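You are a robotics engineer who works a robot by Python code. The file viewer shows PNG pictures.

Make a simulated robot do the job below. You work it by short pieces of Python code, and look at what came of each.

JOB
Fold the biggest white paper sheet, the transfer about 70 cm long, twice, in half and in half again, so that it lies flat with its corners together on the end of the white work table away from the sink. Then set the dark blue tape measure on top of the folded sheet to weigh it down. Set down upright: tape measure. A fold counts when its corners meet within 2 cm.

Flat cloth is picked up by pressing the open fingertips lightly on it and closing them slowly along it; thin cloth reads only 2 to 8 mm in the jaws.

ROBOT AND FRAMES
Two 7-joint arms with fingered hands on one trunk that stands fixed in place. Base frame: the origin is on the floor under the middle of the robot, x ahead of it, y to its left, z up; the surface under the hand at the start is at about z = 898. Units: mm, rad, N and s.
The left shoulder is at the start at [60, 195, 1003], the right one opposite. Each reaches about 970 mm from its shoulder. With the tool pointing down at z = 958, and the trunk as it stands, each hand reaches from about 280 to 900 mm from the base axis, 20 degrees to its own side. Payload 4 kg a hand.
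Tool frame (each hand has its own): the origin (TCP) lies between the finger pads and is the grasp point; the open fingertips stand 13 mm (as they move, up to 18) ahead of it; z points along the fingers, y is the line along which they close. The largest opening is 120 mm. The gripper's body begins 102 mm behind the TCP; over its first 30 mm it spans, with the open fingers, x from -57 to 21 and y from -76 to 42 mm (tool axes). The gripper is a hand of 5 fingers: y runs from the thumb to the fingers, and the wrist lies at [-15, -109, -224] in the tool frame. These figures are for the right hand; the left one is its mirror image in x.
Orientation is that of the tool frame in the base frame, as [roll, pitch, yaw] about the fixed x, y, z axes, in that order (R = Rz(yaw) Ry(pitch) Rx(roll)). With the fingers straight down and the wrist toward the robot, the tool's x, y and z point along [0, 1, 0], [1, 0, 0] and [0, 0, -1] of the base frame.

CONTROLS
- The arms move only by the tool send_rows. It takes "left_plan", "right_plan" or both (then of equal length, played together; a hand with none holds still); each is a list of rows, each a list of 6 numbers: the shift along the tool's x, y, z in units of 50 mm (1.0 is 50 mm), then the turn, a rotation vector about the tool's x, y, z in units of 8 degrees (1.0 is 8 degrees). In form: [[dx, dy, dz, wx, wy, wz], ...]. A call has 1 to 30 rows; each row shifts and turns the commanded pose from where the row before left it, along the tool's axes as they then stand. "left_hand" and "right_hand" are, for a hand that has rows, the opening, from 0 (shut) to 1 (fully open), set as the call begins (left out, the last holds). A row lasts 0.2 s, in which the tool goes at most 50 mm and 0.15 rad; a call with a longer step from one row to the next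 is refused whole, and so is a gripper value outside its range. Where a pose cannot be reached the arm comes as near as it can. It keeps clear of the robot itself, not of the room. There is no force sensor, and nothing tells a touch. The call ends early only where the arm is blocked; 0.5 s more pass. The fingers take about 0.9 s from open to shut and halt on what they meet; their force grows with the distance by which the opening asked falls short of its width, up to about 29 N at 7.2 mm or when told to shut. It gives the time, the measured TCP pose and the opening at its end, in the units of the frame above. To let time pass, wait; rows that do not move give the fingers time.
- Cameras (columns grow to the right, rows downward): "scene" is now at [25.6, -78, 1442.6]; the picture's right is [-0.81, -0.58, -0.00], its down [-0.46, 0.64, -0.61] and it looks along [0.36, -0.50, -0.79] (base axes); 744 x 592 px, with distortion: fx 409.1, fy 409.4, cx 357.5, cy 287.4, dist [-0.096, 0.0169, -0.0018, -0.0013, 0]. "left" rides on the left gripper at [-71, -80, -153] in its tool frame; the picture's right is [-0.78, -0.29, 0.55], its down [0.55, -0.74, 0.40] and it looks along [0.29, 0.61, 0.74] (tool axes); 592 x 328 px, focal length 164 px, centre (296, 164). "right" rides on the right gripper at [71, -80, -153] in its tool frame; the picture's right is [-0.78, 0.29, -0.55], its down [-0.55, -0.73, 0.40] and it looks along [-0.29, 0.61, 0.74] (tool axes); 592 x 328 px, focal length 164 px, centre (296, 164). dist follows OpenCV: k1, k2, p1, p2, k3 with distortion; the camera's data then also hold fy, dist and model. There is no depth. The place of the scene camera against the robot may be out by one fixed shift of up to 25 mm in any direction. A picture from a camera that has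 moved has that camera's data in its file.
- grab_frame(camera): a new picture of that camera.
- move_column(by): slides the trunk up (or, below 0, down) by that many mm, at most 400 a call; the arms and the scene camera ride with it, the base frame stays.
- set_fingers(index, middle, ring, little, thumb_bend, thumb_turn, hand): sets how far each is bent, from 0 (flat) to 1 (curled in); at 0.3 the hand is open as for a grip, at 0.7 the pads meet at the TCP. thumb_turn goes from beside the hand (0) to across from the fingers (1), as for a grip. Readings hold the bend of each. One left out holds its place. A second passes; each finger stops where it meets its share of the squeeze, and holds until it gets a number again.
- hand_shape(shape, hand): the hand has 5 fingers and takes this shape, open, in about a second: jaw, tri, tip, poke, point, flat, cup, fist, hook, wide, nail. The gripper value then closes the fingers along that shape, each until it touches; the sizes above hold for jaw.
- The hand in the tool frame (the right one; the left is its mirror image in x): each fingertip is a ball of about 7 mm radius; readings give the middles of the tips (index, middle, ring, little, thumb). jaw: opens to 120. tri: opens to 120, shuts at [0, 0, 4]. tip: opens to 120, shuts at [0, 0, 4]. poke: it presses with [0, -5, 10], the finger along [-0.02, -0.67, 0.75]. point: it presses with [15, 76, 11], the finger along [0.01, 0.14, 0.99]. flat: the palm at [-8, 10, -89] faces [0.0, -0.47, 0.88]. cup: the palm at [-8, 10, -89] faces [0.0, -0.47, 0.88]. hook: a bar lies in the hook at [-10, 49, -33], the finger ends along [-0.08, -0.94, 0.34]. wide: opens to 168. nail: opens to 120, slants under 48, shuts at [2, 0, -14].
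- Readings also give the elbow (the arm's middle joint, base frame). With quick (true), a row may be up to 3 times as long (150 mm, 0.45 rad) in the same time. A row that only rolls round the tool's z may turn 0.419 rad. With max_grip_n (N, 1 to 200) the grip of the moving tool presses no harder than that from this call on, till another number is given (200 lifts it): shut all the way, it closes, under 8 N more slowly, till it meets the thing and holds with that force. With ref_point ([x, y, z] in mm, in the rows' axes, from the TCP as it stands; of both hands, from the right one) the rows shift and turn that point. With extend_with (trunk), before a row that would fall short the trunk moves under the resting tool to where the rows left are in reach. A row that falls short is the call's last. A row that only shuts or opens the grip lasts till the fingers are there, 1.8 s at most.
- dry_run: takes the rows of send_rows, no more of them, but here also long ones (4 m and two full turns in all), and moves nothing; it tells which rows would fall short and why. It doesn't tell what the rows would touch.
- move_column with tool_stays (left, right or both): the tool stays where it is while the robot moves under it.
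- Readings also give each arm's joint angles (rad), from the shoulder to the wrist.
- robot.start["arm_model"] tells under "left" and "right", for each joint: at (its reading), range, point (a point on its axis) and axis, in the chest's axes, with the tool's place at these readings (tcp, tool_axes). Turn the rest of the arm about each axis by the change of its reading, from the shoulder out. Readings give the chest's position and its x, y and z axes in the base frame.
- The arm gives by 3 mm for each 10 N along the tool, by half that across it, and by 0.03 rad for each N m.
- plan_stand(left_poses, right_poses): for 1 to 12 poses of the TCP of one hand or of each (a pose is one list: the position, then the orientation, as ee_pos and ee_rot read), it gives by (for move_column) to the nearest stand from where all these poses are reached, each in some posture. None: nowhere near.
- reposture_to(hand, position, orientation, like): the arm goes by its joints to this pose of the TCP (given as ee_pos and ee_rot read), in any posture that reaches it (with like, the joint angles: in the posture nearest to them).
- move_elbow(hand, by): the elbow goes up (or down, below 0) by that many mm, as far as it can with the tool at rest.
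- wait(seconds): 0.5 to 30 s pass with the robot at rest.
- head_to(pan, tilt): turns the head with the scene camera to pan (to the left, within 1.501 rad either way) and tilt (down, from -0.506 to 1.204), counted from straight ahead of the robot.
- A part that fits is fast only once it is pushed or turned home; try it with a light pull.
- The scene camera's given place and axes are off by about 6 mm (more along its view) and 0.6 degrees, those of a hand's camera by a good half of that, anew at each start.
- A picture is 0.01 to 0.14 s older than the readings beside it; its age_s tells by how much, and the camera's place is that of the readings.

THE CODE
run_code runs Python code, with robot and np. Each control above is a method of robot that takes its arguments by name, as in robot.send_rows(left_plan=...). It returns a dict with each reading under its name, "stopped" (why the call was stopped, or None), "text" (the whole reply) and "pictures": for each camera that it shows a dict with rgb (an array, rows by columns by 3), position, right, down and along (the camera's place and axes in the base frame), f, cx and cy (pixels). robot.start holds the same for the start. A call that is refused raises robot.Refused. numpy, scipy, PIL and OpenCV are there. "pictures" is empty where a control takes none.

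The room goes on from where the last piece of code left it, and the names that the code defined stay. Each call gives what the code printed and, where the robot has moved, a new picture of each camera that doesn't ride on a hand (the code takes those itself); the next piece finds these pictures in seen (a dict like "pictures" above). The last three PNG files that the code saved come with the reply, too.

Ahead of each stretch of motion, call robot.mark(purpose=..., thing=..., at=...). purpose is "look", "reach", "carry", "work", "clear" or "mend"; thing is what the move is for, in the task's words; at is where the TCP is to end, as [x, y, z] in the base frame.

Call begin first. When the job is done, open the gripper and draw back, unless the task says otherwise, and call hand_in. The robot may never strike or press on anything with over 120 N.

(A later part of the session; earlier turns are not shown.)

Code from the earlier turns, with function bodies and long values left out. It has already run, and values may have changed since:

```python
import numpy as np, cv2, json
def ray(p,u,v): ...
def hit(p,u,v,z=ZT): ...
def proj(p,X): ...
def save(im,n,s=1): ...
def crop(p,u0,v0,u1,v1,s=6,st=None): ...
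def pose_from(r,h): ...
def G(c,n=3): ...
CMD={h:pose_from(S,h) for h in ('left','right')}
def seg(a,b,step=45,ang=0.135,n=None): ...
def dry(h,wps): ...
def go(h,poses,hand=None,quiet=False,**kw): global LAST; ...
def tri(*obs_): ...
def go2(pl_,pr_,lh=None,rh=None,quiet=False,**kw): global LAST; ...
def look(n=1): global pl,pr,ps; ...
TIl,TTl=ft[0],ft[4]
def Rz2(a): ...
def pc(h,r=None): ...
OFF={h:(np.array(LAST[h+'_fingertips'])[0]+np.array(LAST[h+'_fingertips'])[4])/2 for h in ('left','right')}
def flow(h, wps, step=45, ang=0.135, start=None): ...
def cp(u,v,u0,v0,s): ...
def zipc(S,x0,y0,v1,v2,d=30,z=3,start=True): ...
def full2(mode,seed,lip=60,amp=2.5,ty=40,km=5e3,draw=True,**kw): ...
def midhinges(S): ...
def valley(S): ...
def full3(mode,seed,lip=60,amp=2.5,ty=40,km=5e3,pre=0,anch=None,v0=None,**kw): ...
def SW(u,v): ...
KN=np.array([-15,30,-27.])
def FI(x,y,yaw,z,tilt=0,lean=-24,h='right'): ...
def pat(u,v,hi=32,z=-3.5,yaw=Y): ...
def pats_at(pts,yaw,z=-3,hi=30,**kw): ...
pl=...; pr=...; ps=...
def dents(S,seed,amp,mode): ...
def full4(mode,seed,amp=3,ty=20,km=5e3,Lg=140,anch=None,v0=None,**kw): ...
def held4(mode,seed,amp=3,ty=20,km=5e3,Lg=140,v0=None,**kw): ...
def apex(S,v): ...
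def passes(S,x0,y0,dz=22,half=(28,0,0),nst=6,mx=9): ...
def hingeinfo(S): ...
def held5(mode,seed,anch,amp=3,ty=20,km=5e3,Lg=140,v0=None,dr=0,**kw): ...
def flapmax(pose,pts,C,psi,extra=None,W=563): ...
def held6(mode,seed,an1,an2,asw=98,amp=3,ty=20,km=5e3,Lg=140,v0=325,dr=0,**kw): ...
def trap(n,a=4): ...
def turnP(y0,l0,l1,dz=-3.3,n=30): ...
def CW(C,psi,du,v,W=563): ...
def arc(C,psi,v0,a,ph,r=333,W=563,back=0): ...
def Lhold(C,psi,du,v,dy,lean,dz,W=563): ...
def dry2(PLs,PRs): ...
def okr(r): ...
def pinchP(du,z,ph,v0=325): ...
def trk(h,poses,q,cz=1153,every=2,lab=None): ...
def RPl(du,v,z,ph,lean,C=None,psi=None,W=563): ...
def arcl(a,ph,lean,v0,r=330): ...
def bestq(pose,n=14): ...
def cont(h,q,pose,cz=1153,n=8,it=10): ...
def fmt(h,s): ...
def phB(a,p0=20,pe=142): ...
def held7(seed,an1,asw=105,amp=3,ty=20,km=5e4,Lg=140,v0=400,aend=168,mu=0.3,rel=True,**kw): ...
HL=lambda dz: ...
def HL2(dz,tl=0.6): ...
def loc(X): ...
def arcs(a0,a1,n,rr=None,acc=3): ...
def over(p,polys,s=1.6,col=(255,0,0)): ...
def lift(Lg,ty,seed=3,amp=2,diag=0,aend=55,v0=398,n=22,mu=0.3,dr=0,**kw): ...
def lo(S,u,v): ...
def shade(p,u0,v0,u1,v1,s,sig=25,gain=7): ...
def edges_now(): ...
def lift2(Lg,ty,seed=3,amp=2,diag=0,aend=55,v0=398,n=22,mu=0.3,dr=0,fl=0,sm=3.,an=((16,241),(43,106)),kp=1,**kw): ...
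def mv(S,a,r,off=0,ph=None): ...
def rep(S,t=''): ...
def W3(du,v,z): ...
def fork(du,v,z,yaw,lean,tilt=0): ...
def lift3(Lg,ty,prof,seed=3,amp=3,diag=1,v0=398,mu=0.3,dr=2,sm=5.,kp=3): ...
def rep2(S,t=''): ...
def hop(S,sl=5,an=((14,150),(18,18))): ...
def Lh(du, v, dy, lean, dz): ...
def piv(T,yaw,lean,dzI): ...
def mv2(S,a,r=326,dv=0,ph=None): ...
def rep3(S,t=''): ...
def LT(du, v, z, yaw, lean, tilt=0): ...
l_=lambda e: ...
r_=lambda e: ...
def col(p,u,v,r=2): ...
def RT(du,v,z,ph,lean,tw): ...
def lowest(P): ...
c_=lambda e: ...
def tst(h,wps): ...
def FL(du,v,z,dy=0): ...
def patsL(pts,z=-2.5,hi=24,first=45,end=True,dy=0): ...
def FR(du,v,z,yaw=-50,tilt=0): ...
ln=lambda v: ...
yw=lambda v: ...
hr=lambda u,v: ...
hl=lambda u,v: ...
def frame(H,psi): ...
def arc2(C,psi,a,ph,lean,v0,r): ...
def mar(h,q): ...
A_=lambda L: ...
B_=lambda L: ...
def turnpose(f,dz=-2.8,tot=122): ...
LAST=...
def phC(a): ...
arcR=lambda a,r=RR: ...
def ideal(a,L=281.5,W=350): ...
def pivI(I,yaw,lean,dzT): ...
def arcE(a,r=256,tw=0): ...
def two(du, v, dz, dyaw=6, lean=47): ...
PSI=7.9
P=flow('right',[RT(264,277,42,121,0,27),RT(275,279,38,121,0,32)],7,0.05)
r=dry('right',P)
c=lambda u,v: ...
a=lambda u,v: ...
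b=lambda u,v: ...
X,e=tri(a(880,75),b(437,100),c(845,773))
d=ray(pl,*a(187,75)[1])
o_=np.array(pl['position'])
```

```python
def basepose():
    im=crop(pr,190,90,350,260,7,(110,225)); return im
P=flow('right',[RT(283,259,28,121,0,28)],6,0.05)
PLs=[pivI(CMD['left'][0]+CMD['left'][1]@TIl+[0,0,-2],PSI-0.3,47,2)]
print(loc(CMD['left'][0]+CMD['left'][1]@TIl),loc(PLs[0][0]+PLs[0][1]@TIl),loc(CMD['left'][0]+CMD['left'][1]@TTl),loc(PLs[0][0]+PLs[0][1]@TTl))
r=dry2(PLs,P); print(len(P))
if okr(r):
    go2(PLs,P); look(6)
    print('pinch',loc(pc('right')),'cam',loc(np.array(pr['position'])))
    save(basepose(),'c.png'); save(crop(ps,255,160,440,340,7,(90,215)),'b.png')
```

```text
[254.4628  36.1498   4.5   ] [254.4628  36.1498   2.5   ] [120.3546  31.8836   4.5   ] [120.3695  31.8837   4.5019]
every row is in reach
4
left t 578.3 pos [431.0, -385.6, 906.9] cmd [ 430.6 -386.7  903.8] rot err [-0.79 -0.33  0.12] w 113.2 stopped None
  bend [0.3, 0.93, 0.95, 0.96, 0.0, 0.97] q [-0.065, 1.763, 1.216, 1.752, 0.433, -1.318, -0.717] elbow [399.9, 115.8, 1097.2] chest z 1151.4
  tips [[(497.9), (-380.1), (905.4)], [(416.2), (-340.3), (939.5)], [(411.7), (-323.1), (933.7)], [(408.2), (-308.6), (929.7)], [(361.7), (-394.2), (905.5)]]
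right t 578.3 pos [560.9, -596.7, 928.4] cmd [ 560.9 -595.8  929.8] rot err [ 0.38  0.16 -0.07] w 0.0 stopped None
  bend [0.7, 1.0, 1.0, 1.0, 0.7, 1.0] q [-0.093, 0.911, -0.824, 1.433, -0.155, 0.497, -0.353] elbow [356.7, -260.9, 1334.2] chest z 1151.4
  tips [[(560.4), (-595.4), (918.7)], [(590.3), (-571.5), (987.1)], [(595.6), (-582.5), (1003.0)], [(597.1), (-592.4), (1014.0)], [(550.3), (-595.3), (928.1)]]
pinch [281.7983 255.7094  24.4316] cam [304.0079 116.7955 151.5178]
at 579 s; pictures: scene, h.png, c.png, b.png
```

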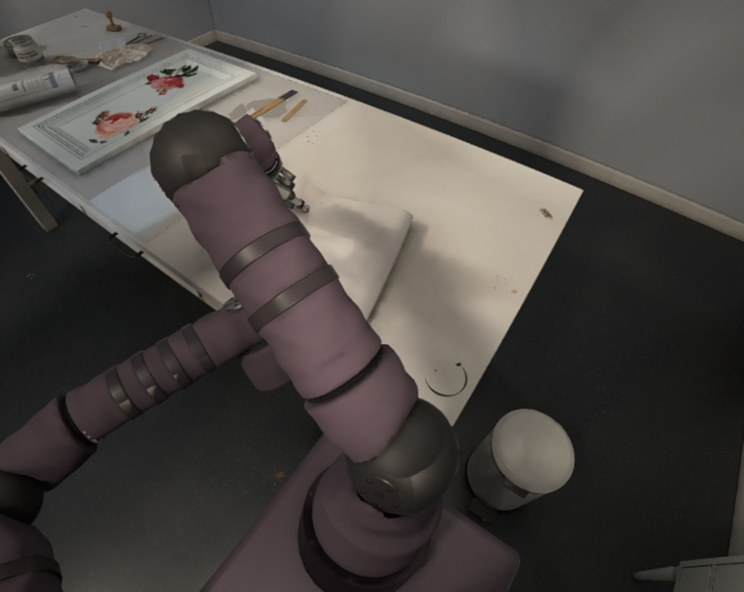

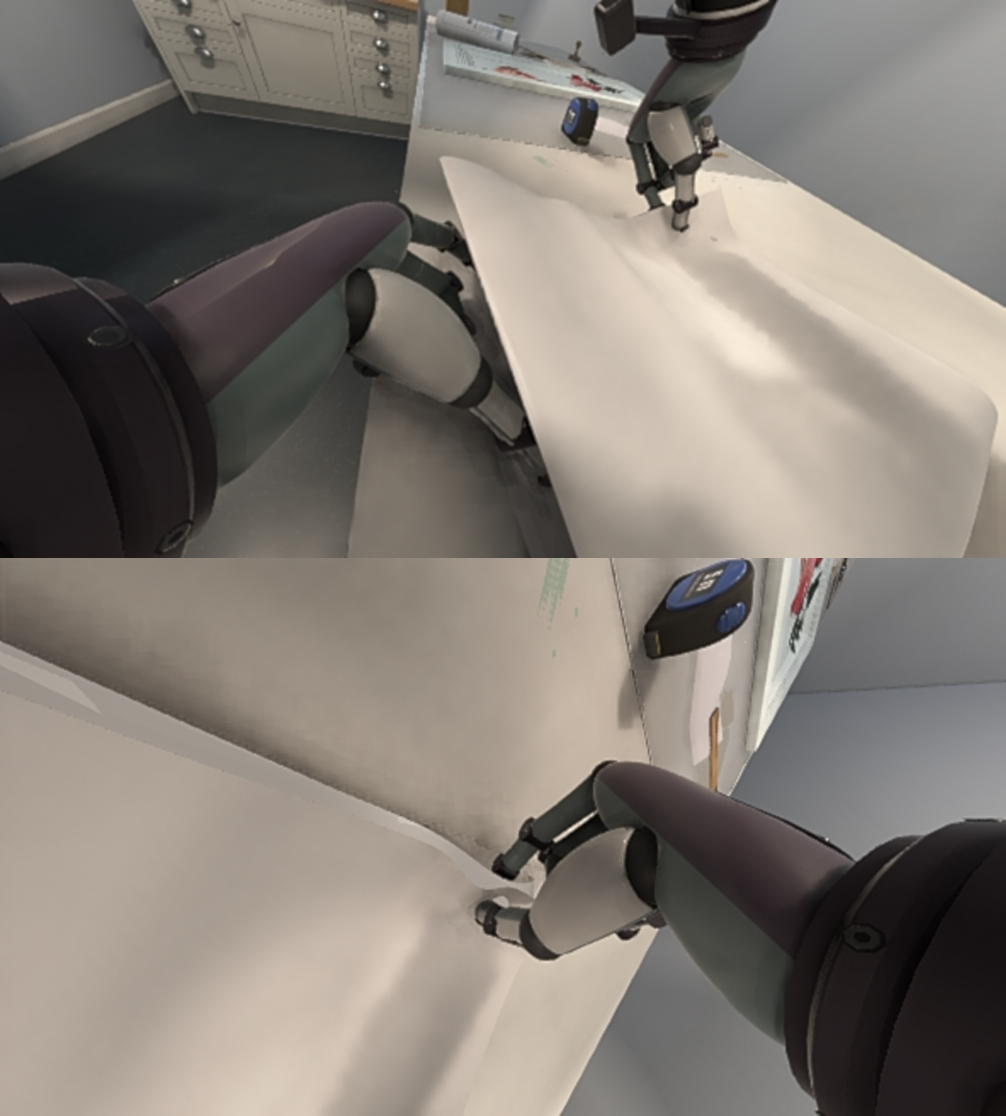

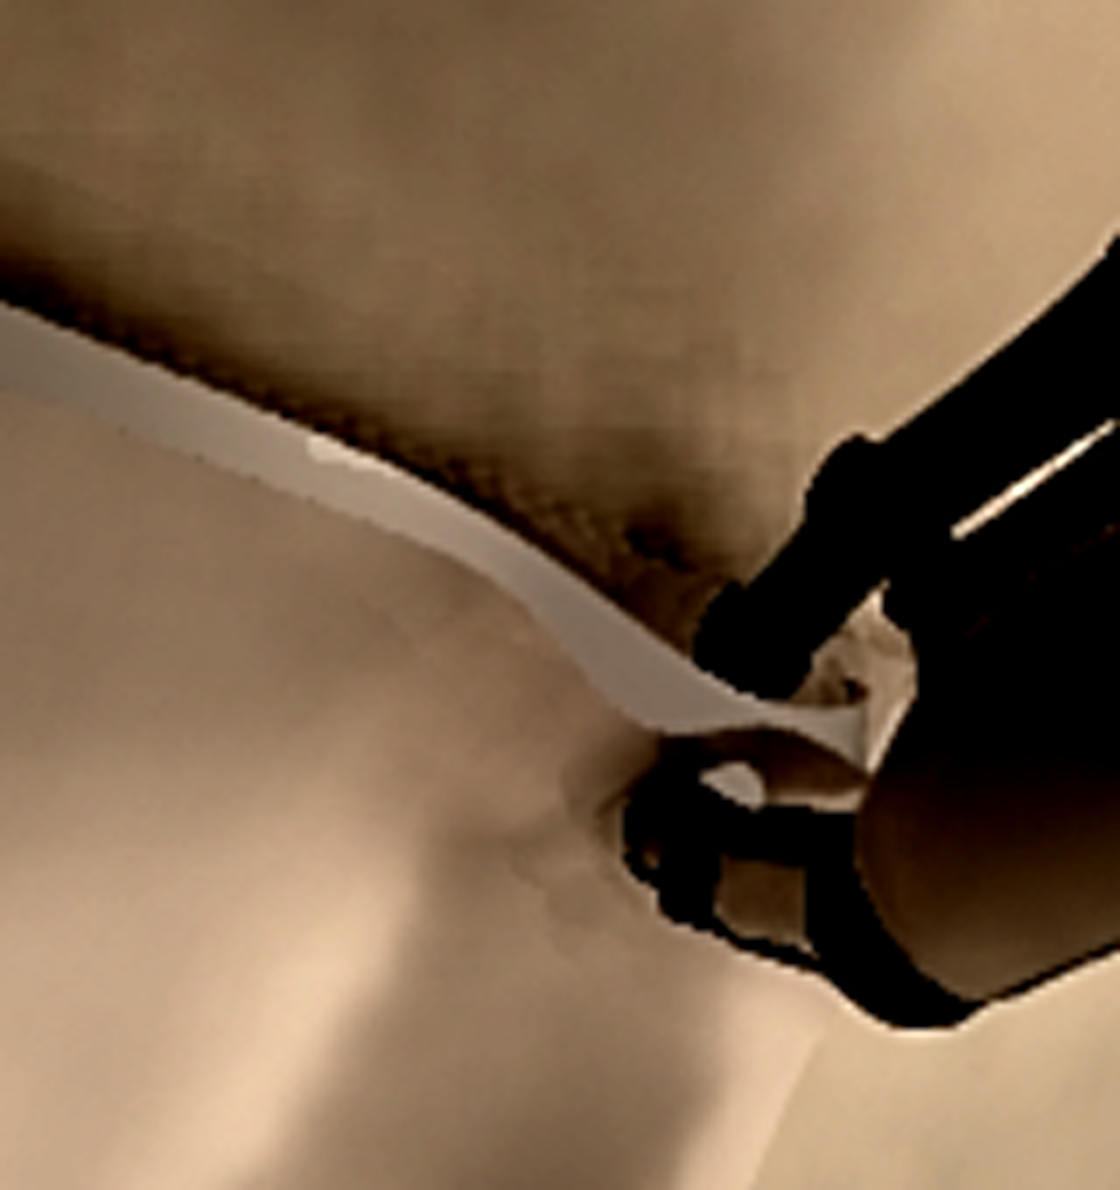

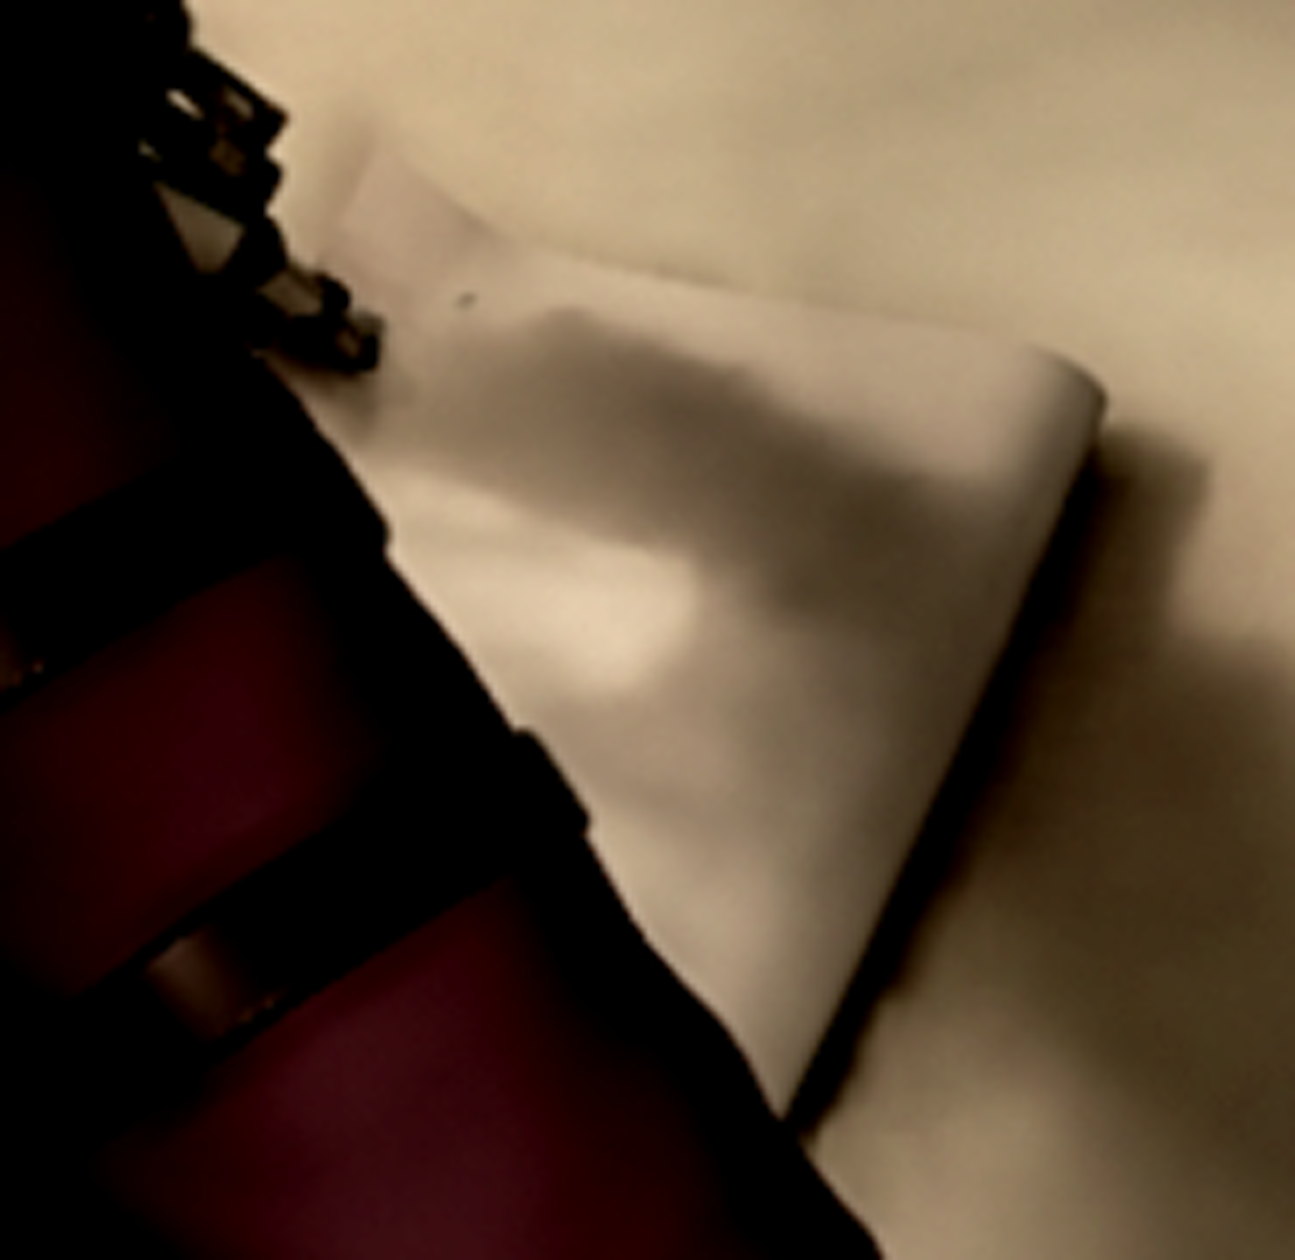

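```python
look(10)
print('end edge',[loc(hit(pr,*c(*u)[1],900)).round(1).tolist() for u in [(470,487),(550,520),(680,572),(880,645)]])
print('inner edge',[loc(hit(pr,*c(*u)[1],z)).round(1).tolist() for u,z in [((0,303),912),((200,385),910),((400,475),908)]],'outer',[loc(hit(pr,*c(*u)[1],z)).round(1).tolist() for u,z in [((0,390),950),((200,460),935),((400,535),920)]])
im=crop(pr,275,155,335,225,16,(90,225))
for du,v in ((322,335),(318,310),(300,338),(280,341)):
    u=(proj(pr,W3(du,v,0))[0]+.5-[275,155])*16-.5; cv2.circle(im,(int(u[0]),int(u[1])),4,(255,0,0),-1)
save(im,'c.png')
save(crop(pl,245,80,450,170,7,(110,235)),'a.png')
X,e=tri((pl,hl(722,190)),b(378,143)); print('C',loc(X).round(1),e)
print('hinge sil',[loc(hit(ps,*b(*u)[1],z)).round().tolist() for u,z in [((785,1115),912),((890,880),915),((1000,650),918),((1100,425),920)]])
```

```text
end edge [[307.3, 211.9, 1.0], [309.4, 227.7, 1.0], [313.8, 258.2, 1.0], [324.3, 321.0, 1.0]]
inner edge [[298.1, 145.7, 13.0], [300.9, 167.3, 11.0], [303.5, 196.5, 9.0]] outer [[294.0, 141.0, 51.0], [295.1, 162.2, 36.0], [297.1, 194.2, 21.0]]
C [303.9 322.5  56.9] [[-0.6, -0.5], [0.6, 0.1]]
hinge sil [[14.0, 61.0, 13.0], [23.0, 147.0, 16.0], [31.0, 242.0, 19.0], [43.0, 349.0, 21.0]]
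at 582 s; pictures: h.png, c.png, a.png
```

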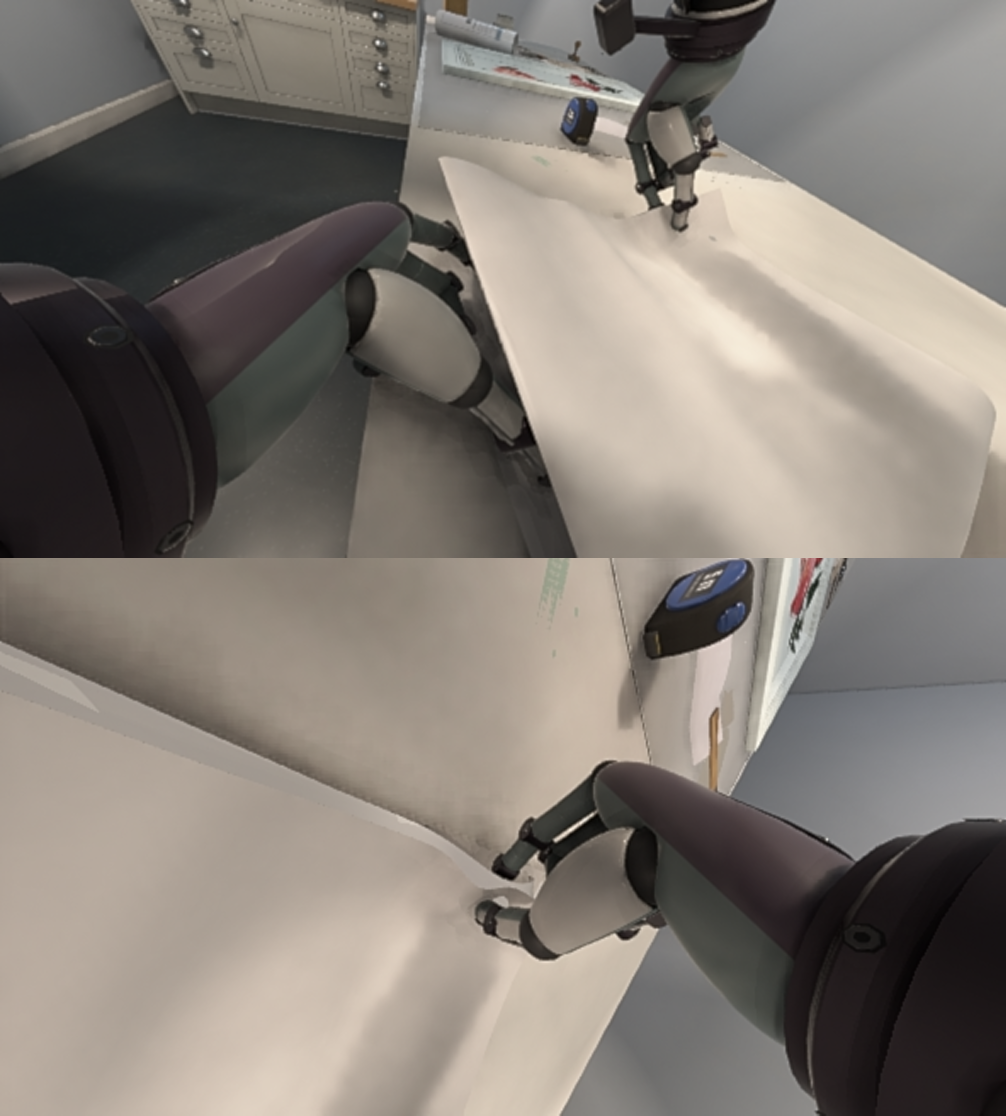

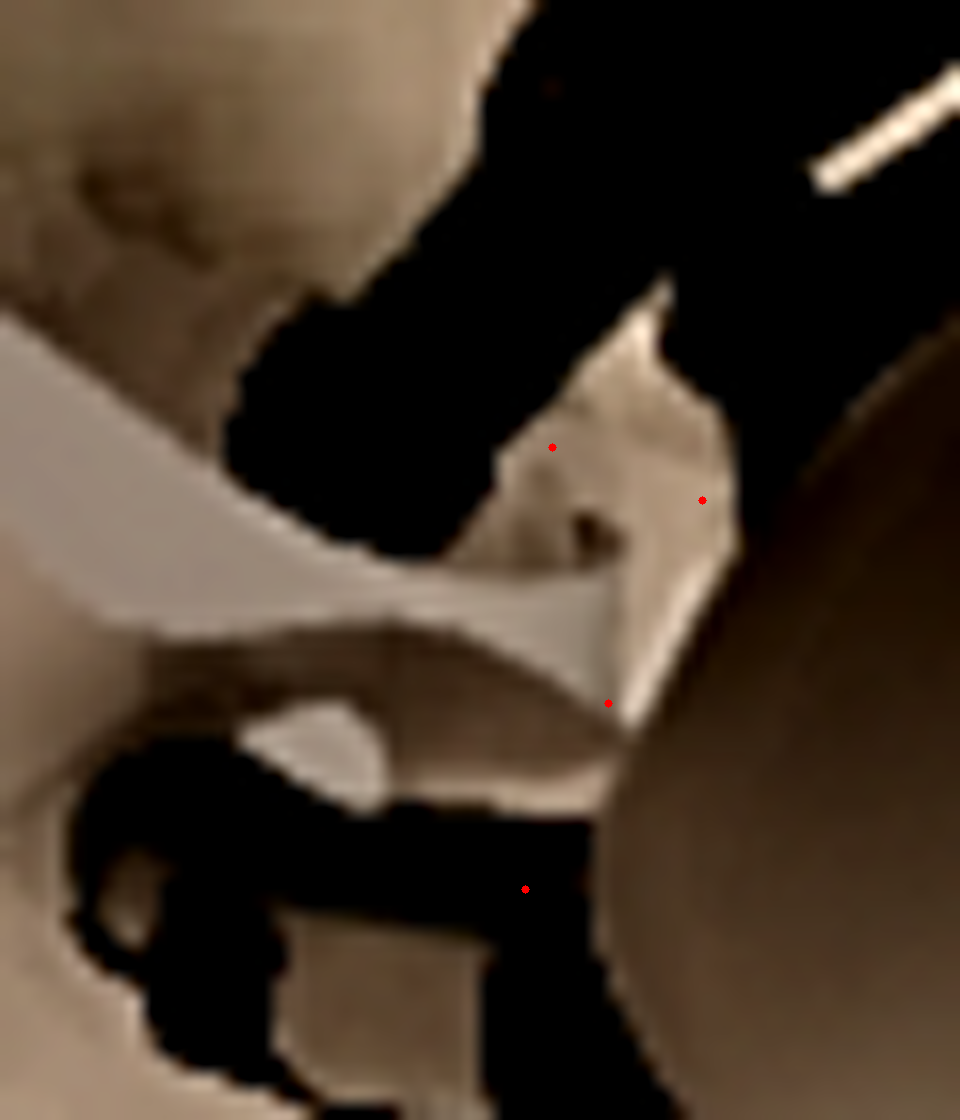

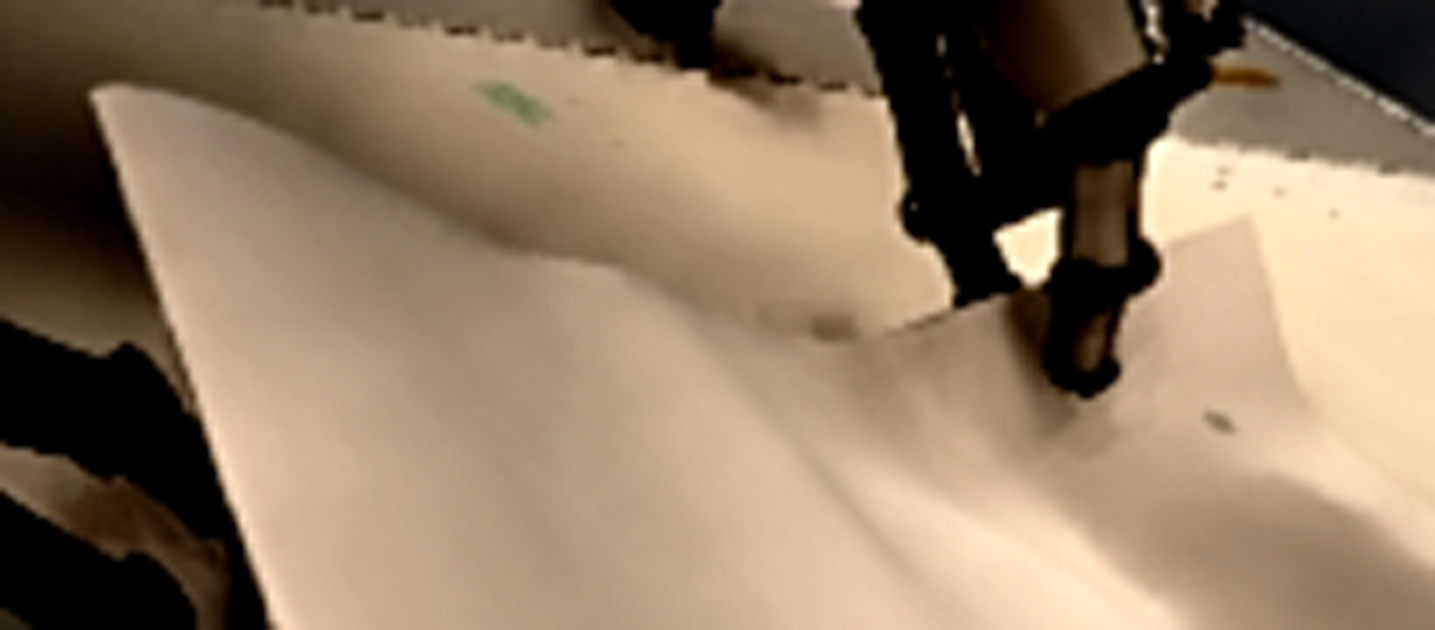

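```python
Bw=W3(327,338,0)[:2]; p_old=CMD['right']; PSI=16.9; H2=Bw-Rz2(PSI)@[281.5,-352]; CC=frame(H2,PSI)
pz=loc(pc('right')); pcmd=loc(p_old[0]+p_old[1]@OFF['right']); print(pz,pcmd)
q=RT(pcmd[0]+2,pcmd[1]+2,12.5,121,0,28)
P=seg(p_old,q,n=5)
pL,oL=CMD['left']; dv=np.r_[Rz2(PSI)@[0,1],0]; du_=np.r_[Rz2(PSI)@[1,0],0]
PLs=[(pL+[0,0,6],oL),(pL+[0,0,11]+dv*4,oL),(pL+[0,0,13]+dv*18,oL),(pL+[0,0,13]+dv*38,oL),(pL+[0,0,15]+dv*58,oL),(pL+[0,0,26]+dv*72,oL),(pL+[0,0,50]+dv*76-du_*6,oL),(pL+[0,0,80]+dv*70-du_*16,oL)]
r=dry2([CMD['left']]*5+PLs,P)
if okr(r):
    go('right',P); pr_=G('right',4); save(crop(pr_,275,155,335,225,14,(90,225)),'c.png'); print(loc(pc('right')))
    robot.mark(purpose='clear',thing='paper sheet (left fingers out of the second fold)',at=PLs[-1][0].round().tolist())
    go('left',PLs); look(4)
```

```text
[249.7279 263.6514  24.4316] [250.4    267.0895  28.    ]
every row is in reach
right t 585.5 pos [563.8, -597.8, 915.3] cmd [ 562.9 -596.5  914.3] rot err [ 0.39  0.14 -0.11] w 0.0 stopped None
  bend [0.7, 1.0, 1.0, 1.0, 0.7, 1.0] q [-0.066, 0.869, -0.763, 1.508, -0.195, 0.379, -0.499] elbow [346.1, -269.2, 1342.6] chest z 1154.1
  tips [[(563.0), (-596.6), (905.6)], [(588.5), (-567.6), (973.8)], [(595.8), (-577.3), (989.7)], [(599.1), (-586.8), (1000.7)], [(553.3), (-598.9), (915.6)]]
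[251.678  266.8065  11.6086]
left t 587.7 pos [395.4, -325.0, 985.7] cmd [ 394.9 -324.3  983.8] rot err [-0.4   0.02 -0.26] w 114.1 stopped None
  bend [0.3, 0.93, 0.95, 0.96, 0.16, 0.97] q [0.017, 1.618, 1.323, 2.016, 0.586, -1.478, -0.714] elbow [410.4, 154.8, 1140.5] chest z 1153.9
  tips [[(462.2), (-319.1), (982.2)], [(381.0), (-279.9), (1018.7)], [(376.3), (-262.6), (1013.0)], [(372.8), (-248.1), (1009.1)], [(329.6), (-335.5), (984.4)]]
at 588 s; pictures: scene, c.png, h.png
```

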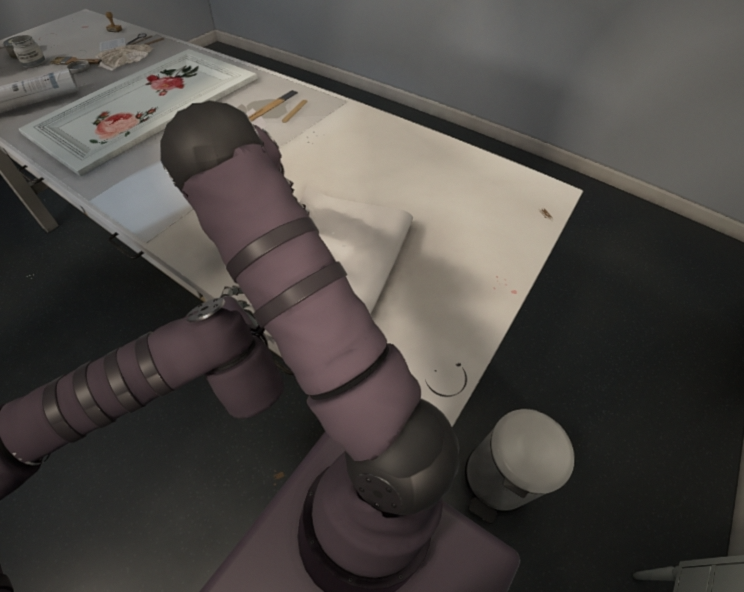

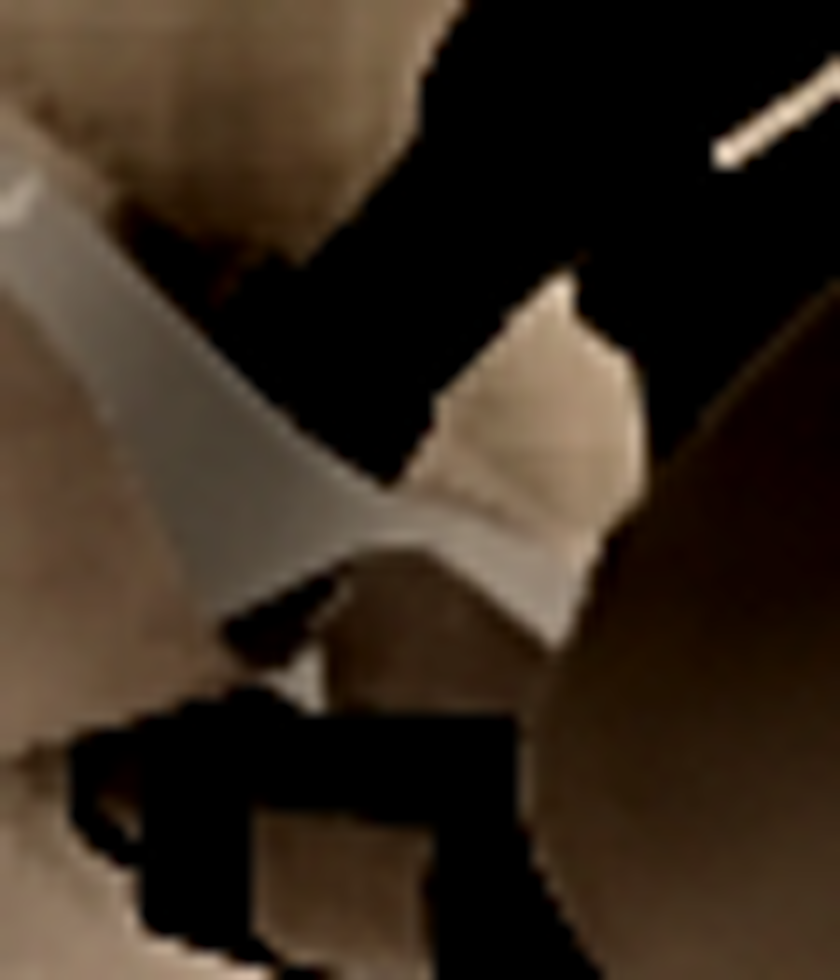

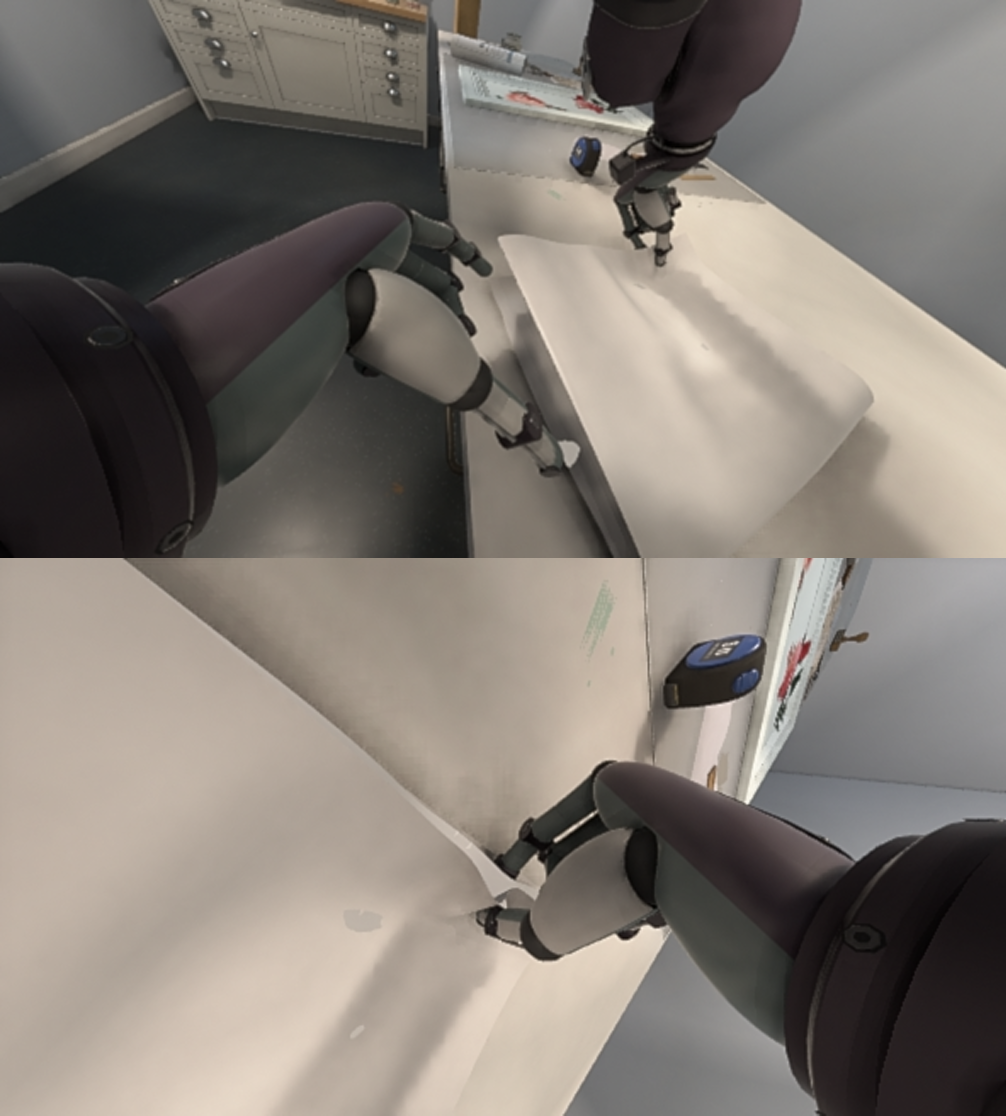

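```python
save(crop(pl,270,110,530,328,5,(70,225)),'a.png'); save(crop(pr,255,140,345,260,9,(90,225)),'c.png')
o_=np.array(pl['position']); print('cam',loc(o_))
for n,u in (('F',(499,236)),('N',(490,280))):
    d=ray(pl,*hl(*u)); print(n,[loc(hit(pl,*hl(*u),z)).round().tolist() for z in range(905,985,10)])
print('base edge',[loc(hit(pl,*hl(*u),907)).round().tolist() for u in [(503,325),(520,365),(575,490),(612,555)]])
print('flap edge',[[loc(hit(pl,*hl(*u),z)).round().tolist() for z in (915,930,945)] for u in [(545,340),(590,445),(638,555)]])
print('flap end edge R',[[loc(hit(pr,*hr(*u),z)).round().tolist() for z in (915,935,955)] for u in [(125,559),(250,655),(350,735),(400,790)]],loc(np.array(pr['position'])))
```

```text
cam [ 103.6551 -115.8055  240.6667]
F [[361.0, 58.0, 6.0], [350.0, 50.0, 16.0], [339.0, 43.0, 26.0], [328.0, 35.0, 36.0], [317.0, 28.0, 46.0], [306.0, 21.0, 56.0], [295.0, 13.0, 66.0], [284.0, 6.0, 76.0]]
N [[289.0, 11.0, 6.0], [281.0, 6.0, 16.0], [273.0, 0.0, 26.0], [265.0, -5.0, 36.0], [257.0, -11.0, 46.0], [249.0, -16.0, 56.0], [242.0, -21.0, 66.0], [234.0, -27.0, 76.0]]
base edge [[227.0, -3.0, 8.0], [182.0, -7.0, 8.0], [84.0, -15.0, 8.0], [46.0, -12.0, 8.0]]
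flap edge [[[194.0, 26.0, 16.0], [188.0, 16.0, 31.0], [182.0, 7.0, 46.0]], [[102.0, 10.0, 16.0], [102.0, 2.0, 31.0], [103.0, -7.0, 46.0]], [[40.0, 0.0, 16.0], [45.0, -8.0, 31.0], [49.0, -15.0, 46.0]]]
flap end edge R [[[288.0, 93.0, 16.0], [285.0, 99.0, 36.0], [282.0, 104.0, 56.0]], [[288.0, 117.0, 16.0], [285.0, 119.0, 36.0], [282.0, 120.0, 56.0]], [[286.0, 149.0, 16.0], [284.0, 145.0, 36.0], [281.0, 141.0, 56.0]], [[280.0, 176.0, 16.0], [279.0, 168.0, 36.0], [277.0, 160.0, 56.0]]] [270.509  125.9951 136.7241]
at 588 s; pictures: a.png, c.png
```

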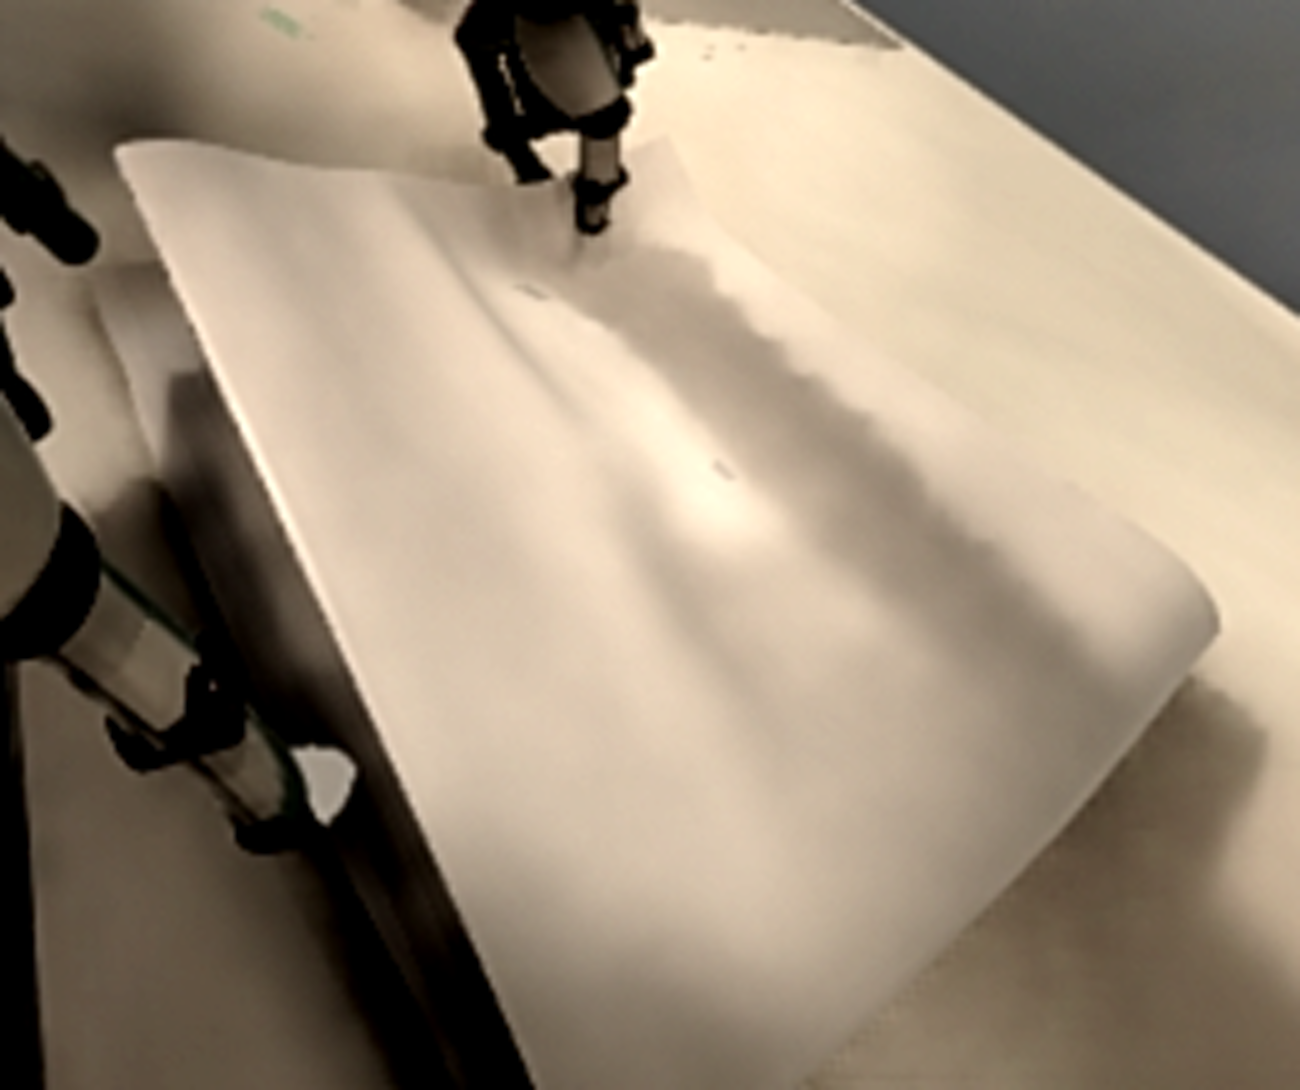

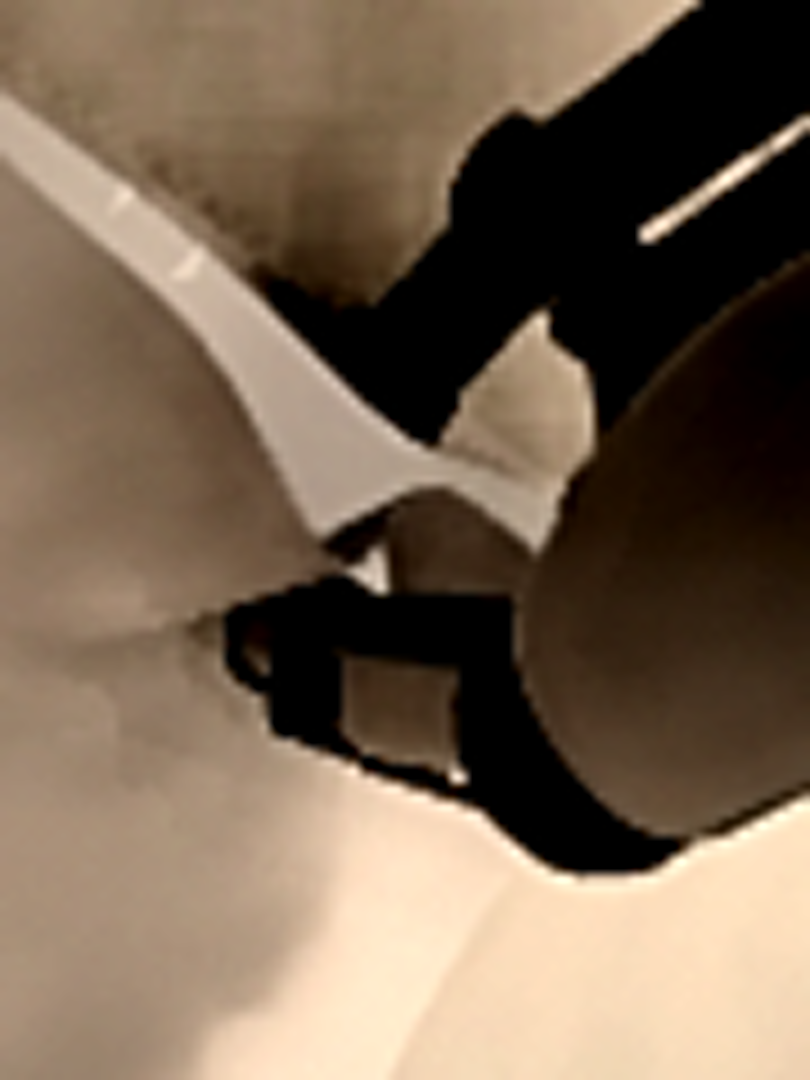

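```python
W=[FL(110,-45,105,-40),FL(44,14,62,0)]
P=flow('left',W,42,0.135)+[FL(40,16,z) for z in (36,18,7,0,-3,-3)]
print([loc(p+o@(KN*[-1,1,1])).round().tolist() for p,o in P])
r=dry2(P,[CMD['right']])
if okr(r):
    robot.mark(purpose='work',thing='paper sheet (crease the second fold)',at=P[-1][0].round().tolist())
    LAST=robot.hand_shape(shape='fist',hand='left')
    go('left',P); look(4)
```

```text
[[196.0, -64.0, 95.0], [181.0, -61.0, 97.0], [166.0, -58.0, 100.0], [151.0, -54.0, 102.0], [134.0, -50.0, 103.0], [118.0, -47.0, 105.0], [104.0, -39.0, 101.0], [93.0, -28.0, 93.0], [82.0, -17.0, 85.0], [70.0, -6.0, 77.0], [57.0, 4.0, 70.0], [44.0, 14.0, 62.0], [40.0, 16.0, 36.0], [40.0, 16.0, 18.0], [40.0, 16.0, 7.0], [40.0, 16.0, 0.0], [40.0, 16.0, -3.0], [40.0, 16.0, -3.0]]
every row is in reach
left t 595.7 pos [253.4, -398.5, 882.2] cmd [ 250.4 -397.8  877.4] rot err [-0.39  0.57 -0.16] w 0.0 stopped None
  bend [1.0, 1.0, 1.0, 1.0, 0.97, 0.84] q [-0.15, 1.775, 1.183, 1.492, 1.475, -0.77, -2.583] elbow [393.9, 82.3, 1100.9] chest z 1150.9
  tips [[(273.8), (-383.4), (946.9)], [(284.8), (-376.1), (941.5)], [(299.0), (-371.0), (941.3)], [(311.1), (-367.2), (940.3)], [(250.7), (-432.0), (911.3)]]
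at 596 s; pictures: scene, h.png
```

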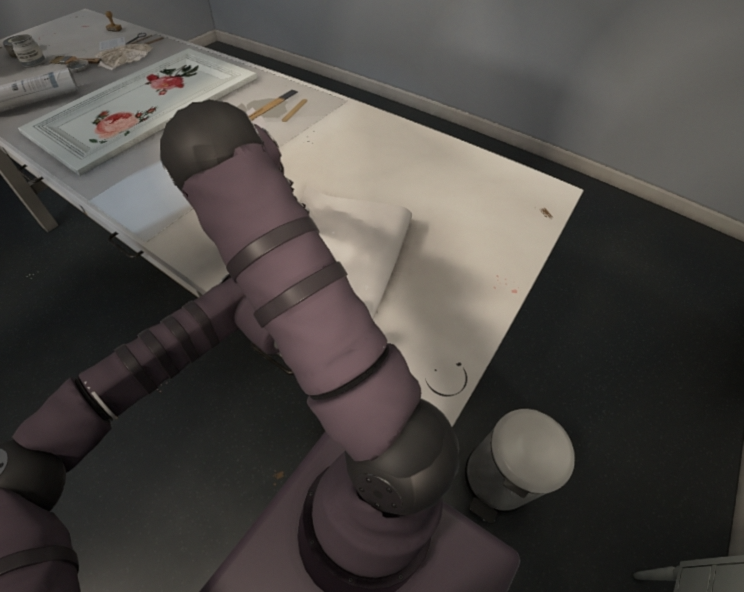

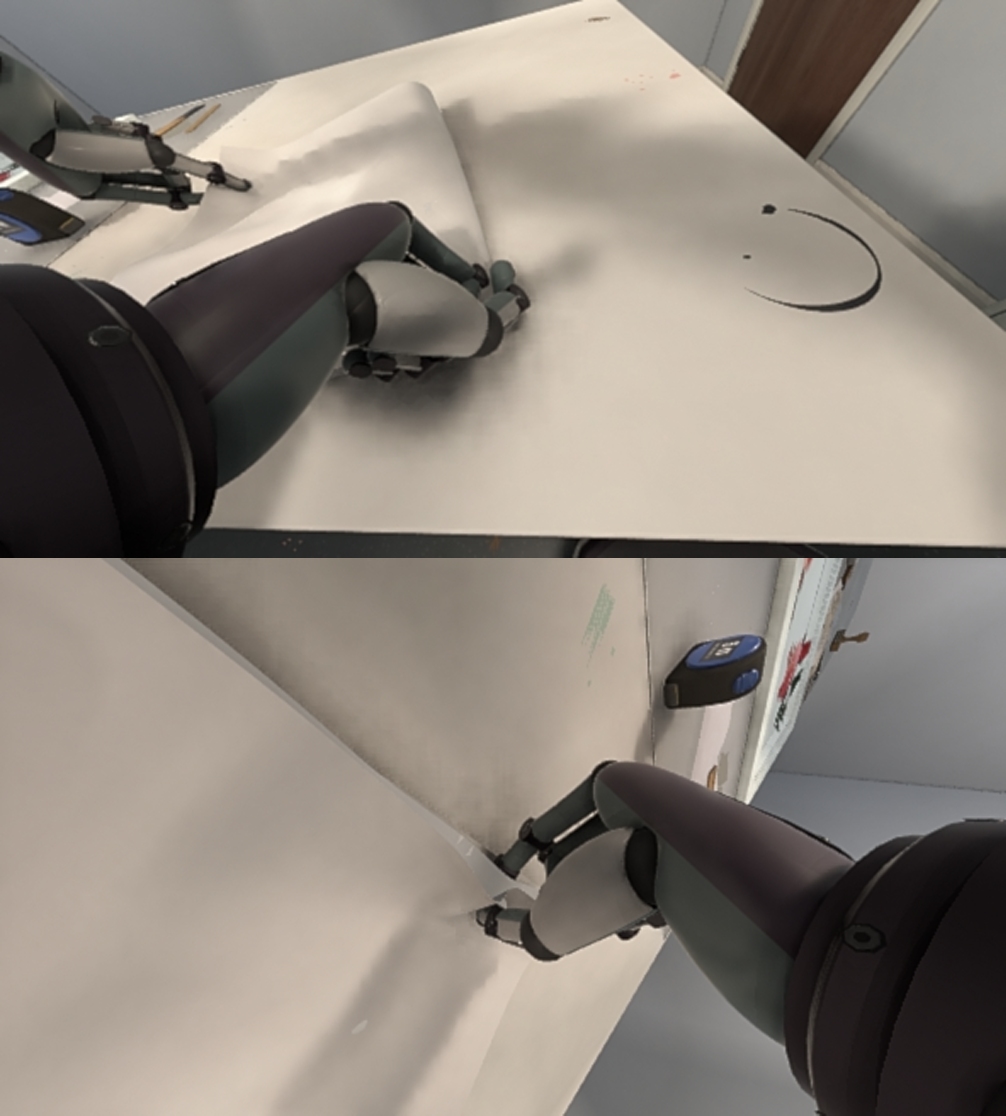

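```python
save(crop(pl,50,35,320,230,5,(100,230)),'a.png'); save(crop(ps,290,175,440,330,7,(90,215)),'b.png')
print('cam',loc(np.array(pl['position'])))
print('flap end edge R',[[loc(hit(pr,*hr(*u),z)).round().tolist() for z in (915,935,955)] for u in [(105,559),(200,640),(300,713),(400,795)]])
print('inner end edge R',[[loc(hit(pr,*hr(*u),z)).round().tolist() for z in (905,920)] for u in [(122,559),(210,631),(300,704),(400,786)]])
```

```text
cam [ 12.0685 -96.6299 149.1977]
flap end edge R [[[285.0, 91.0, 16.0], [282.0, 97.0, 36.0], [280.0, 103.0, 56.0]], [[282.0, 109.0, 16.0], [280.0, 111.0, 36.0], [278.0, 114.0, 56.0]], [[282.0, 134.0, 16.0], [280.0, 133.0, 36.0], [278.0, 131.0, 56.0]], [[278.0, 177.0, 16.0], [277.0, 169.0, 36.0], [276.0, 160.0, 56.0]]]
inner end edge R [[[289.0, 90.0, 6.0], [286.0, 94.0, 21.0]], [[287.0, 107.0, 6.0], [285.0, 110.0, 21.0]], [[286.0, 133.0, 6.0], [284.0, 132.0, 21.0]], [[282.0, 179.0, 6.0], [281.0, 173.0, 21.0]]]
at 596 s; pictures: a.png, b.png
```

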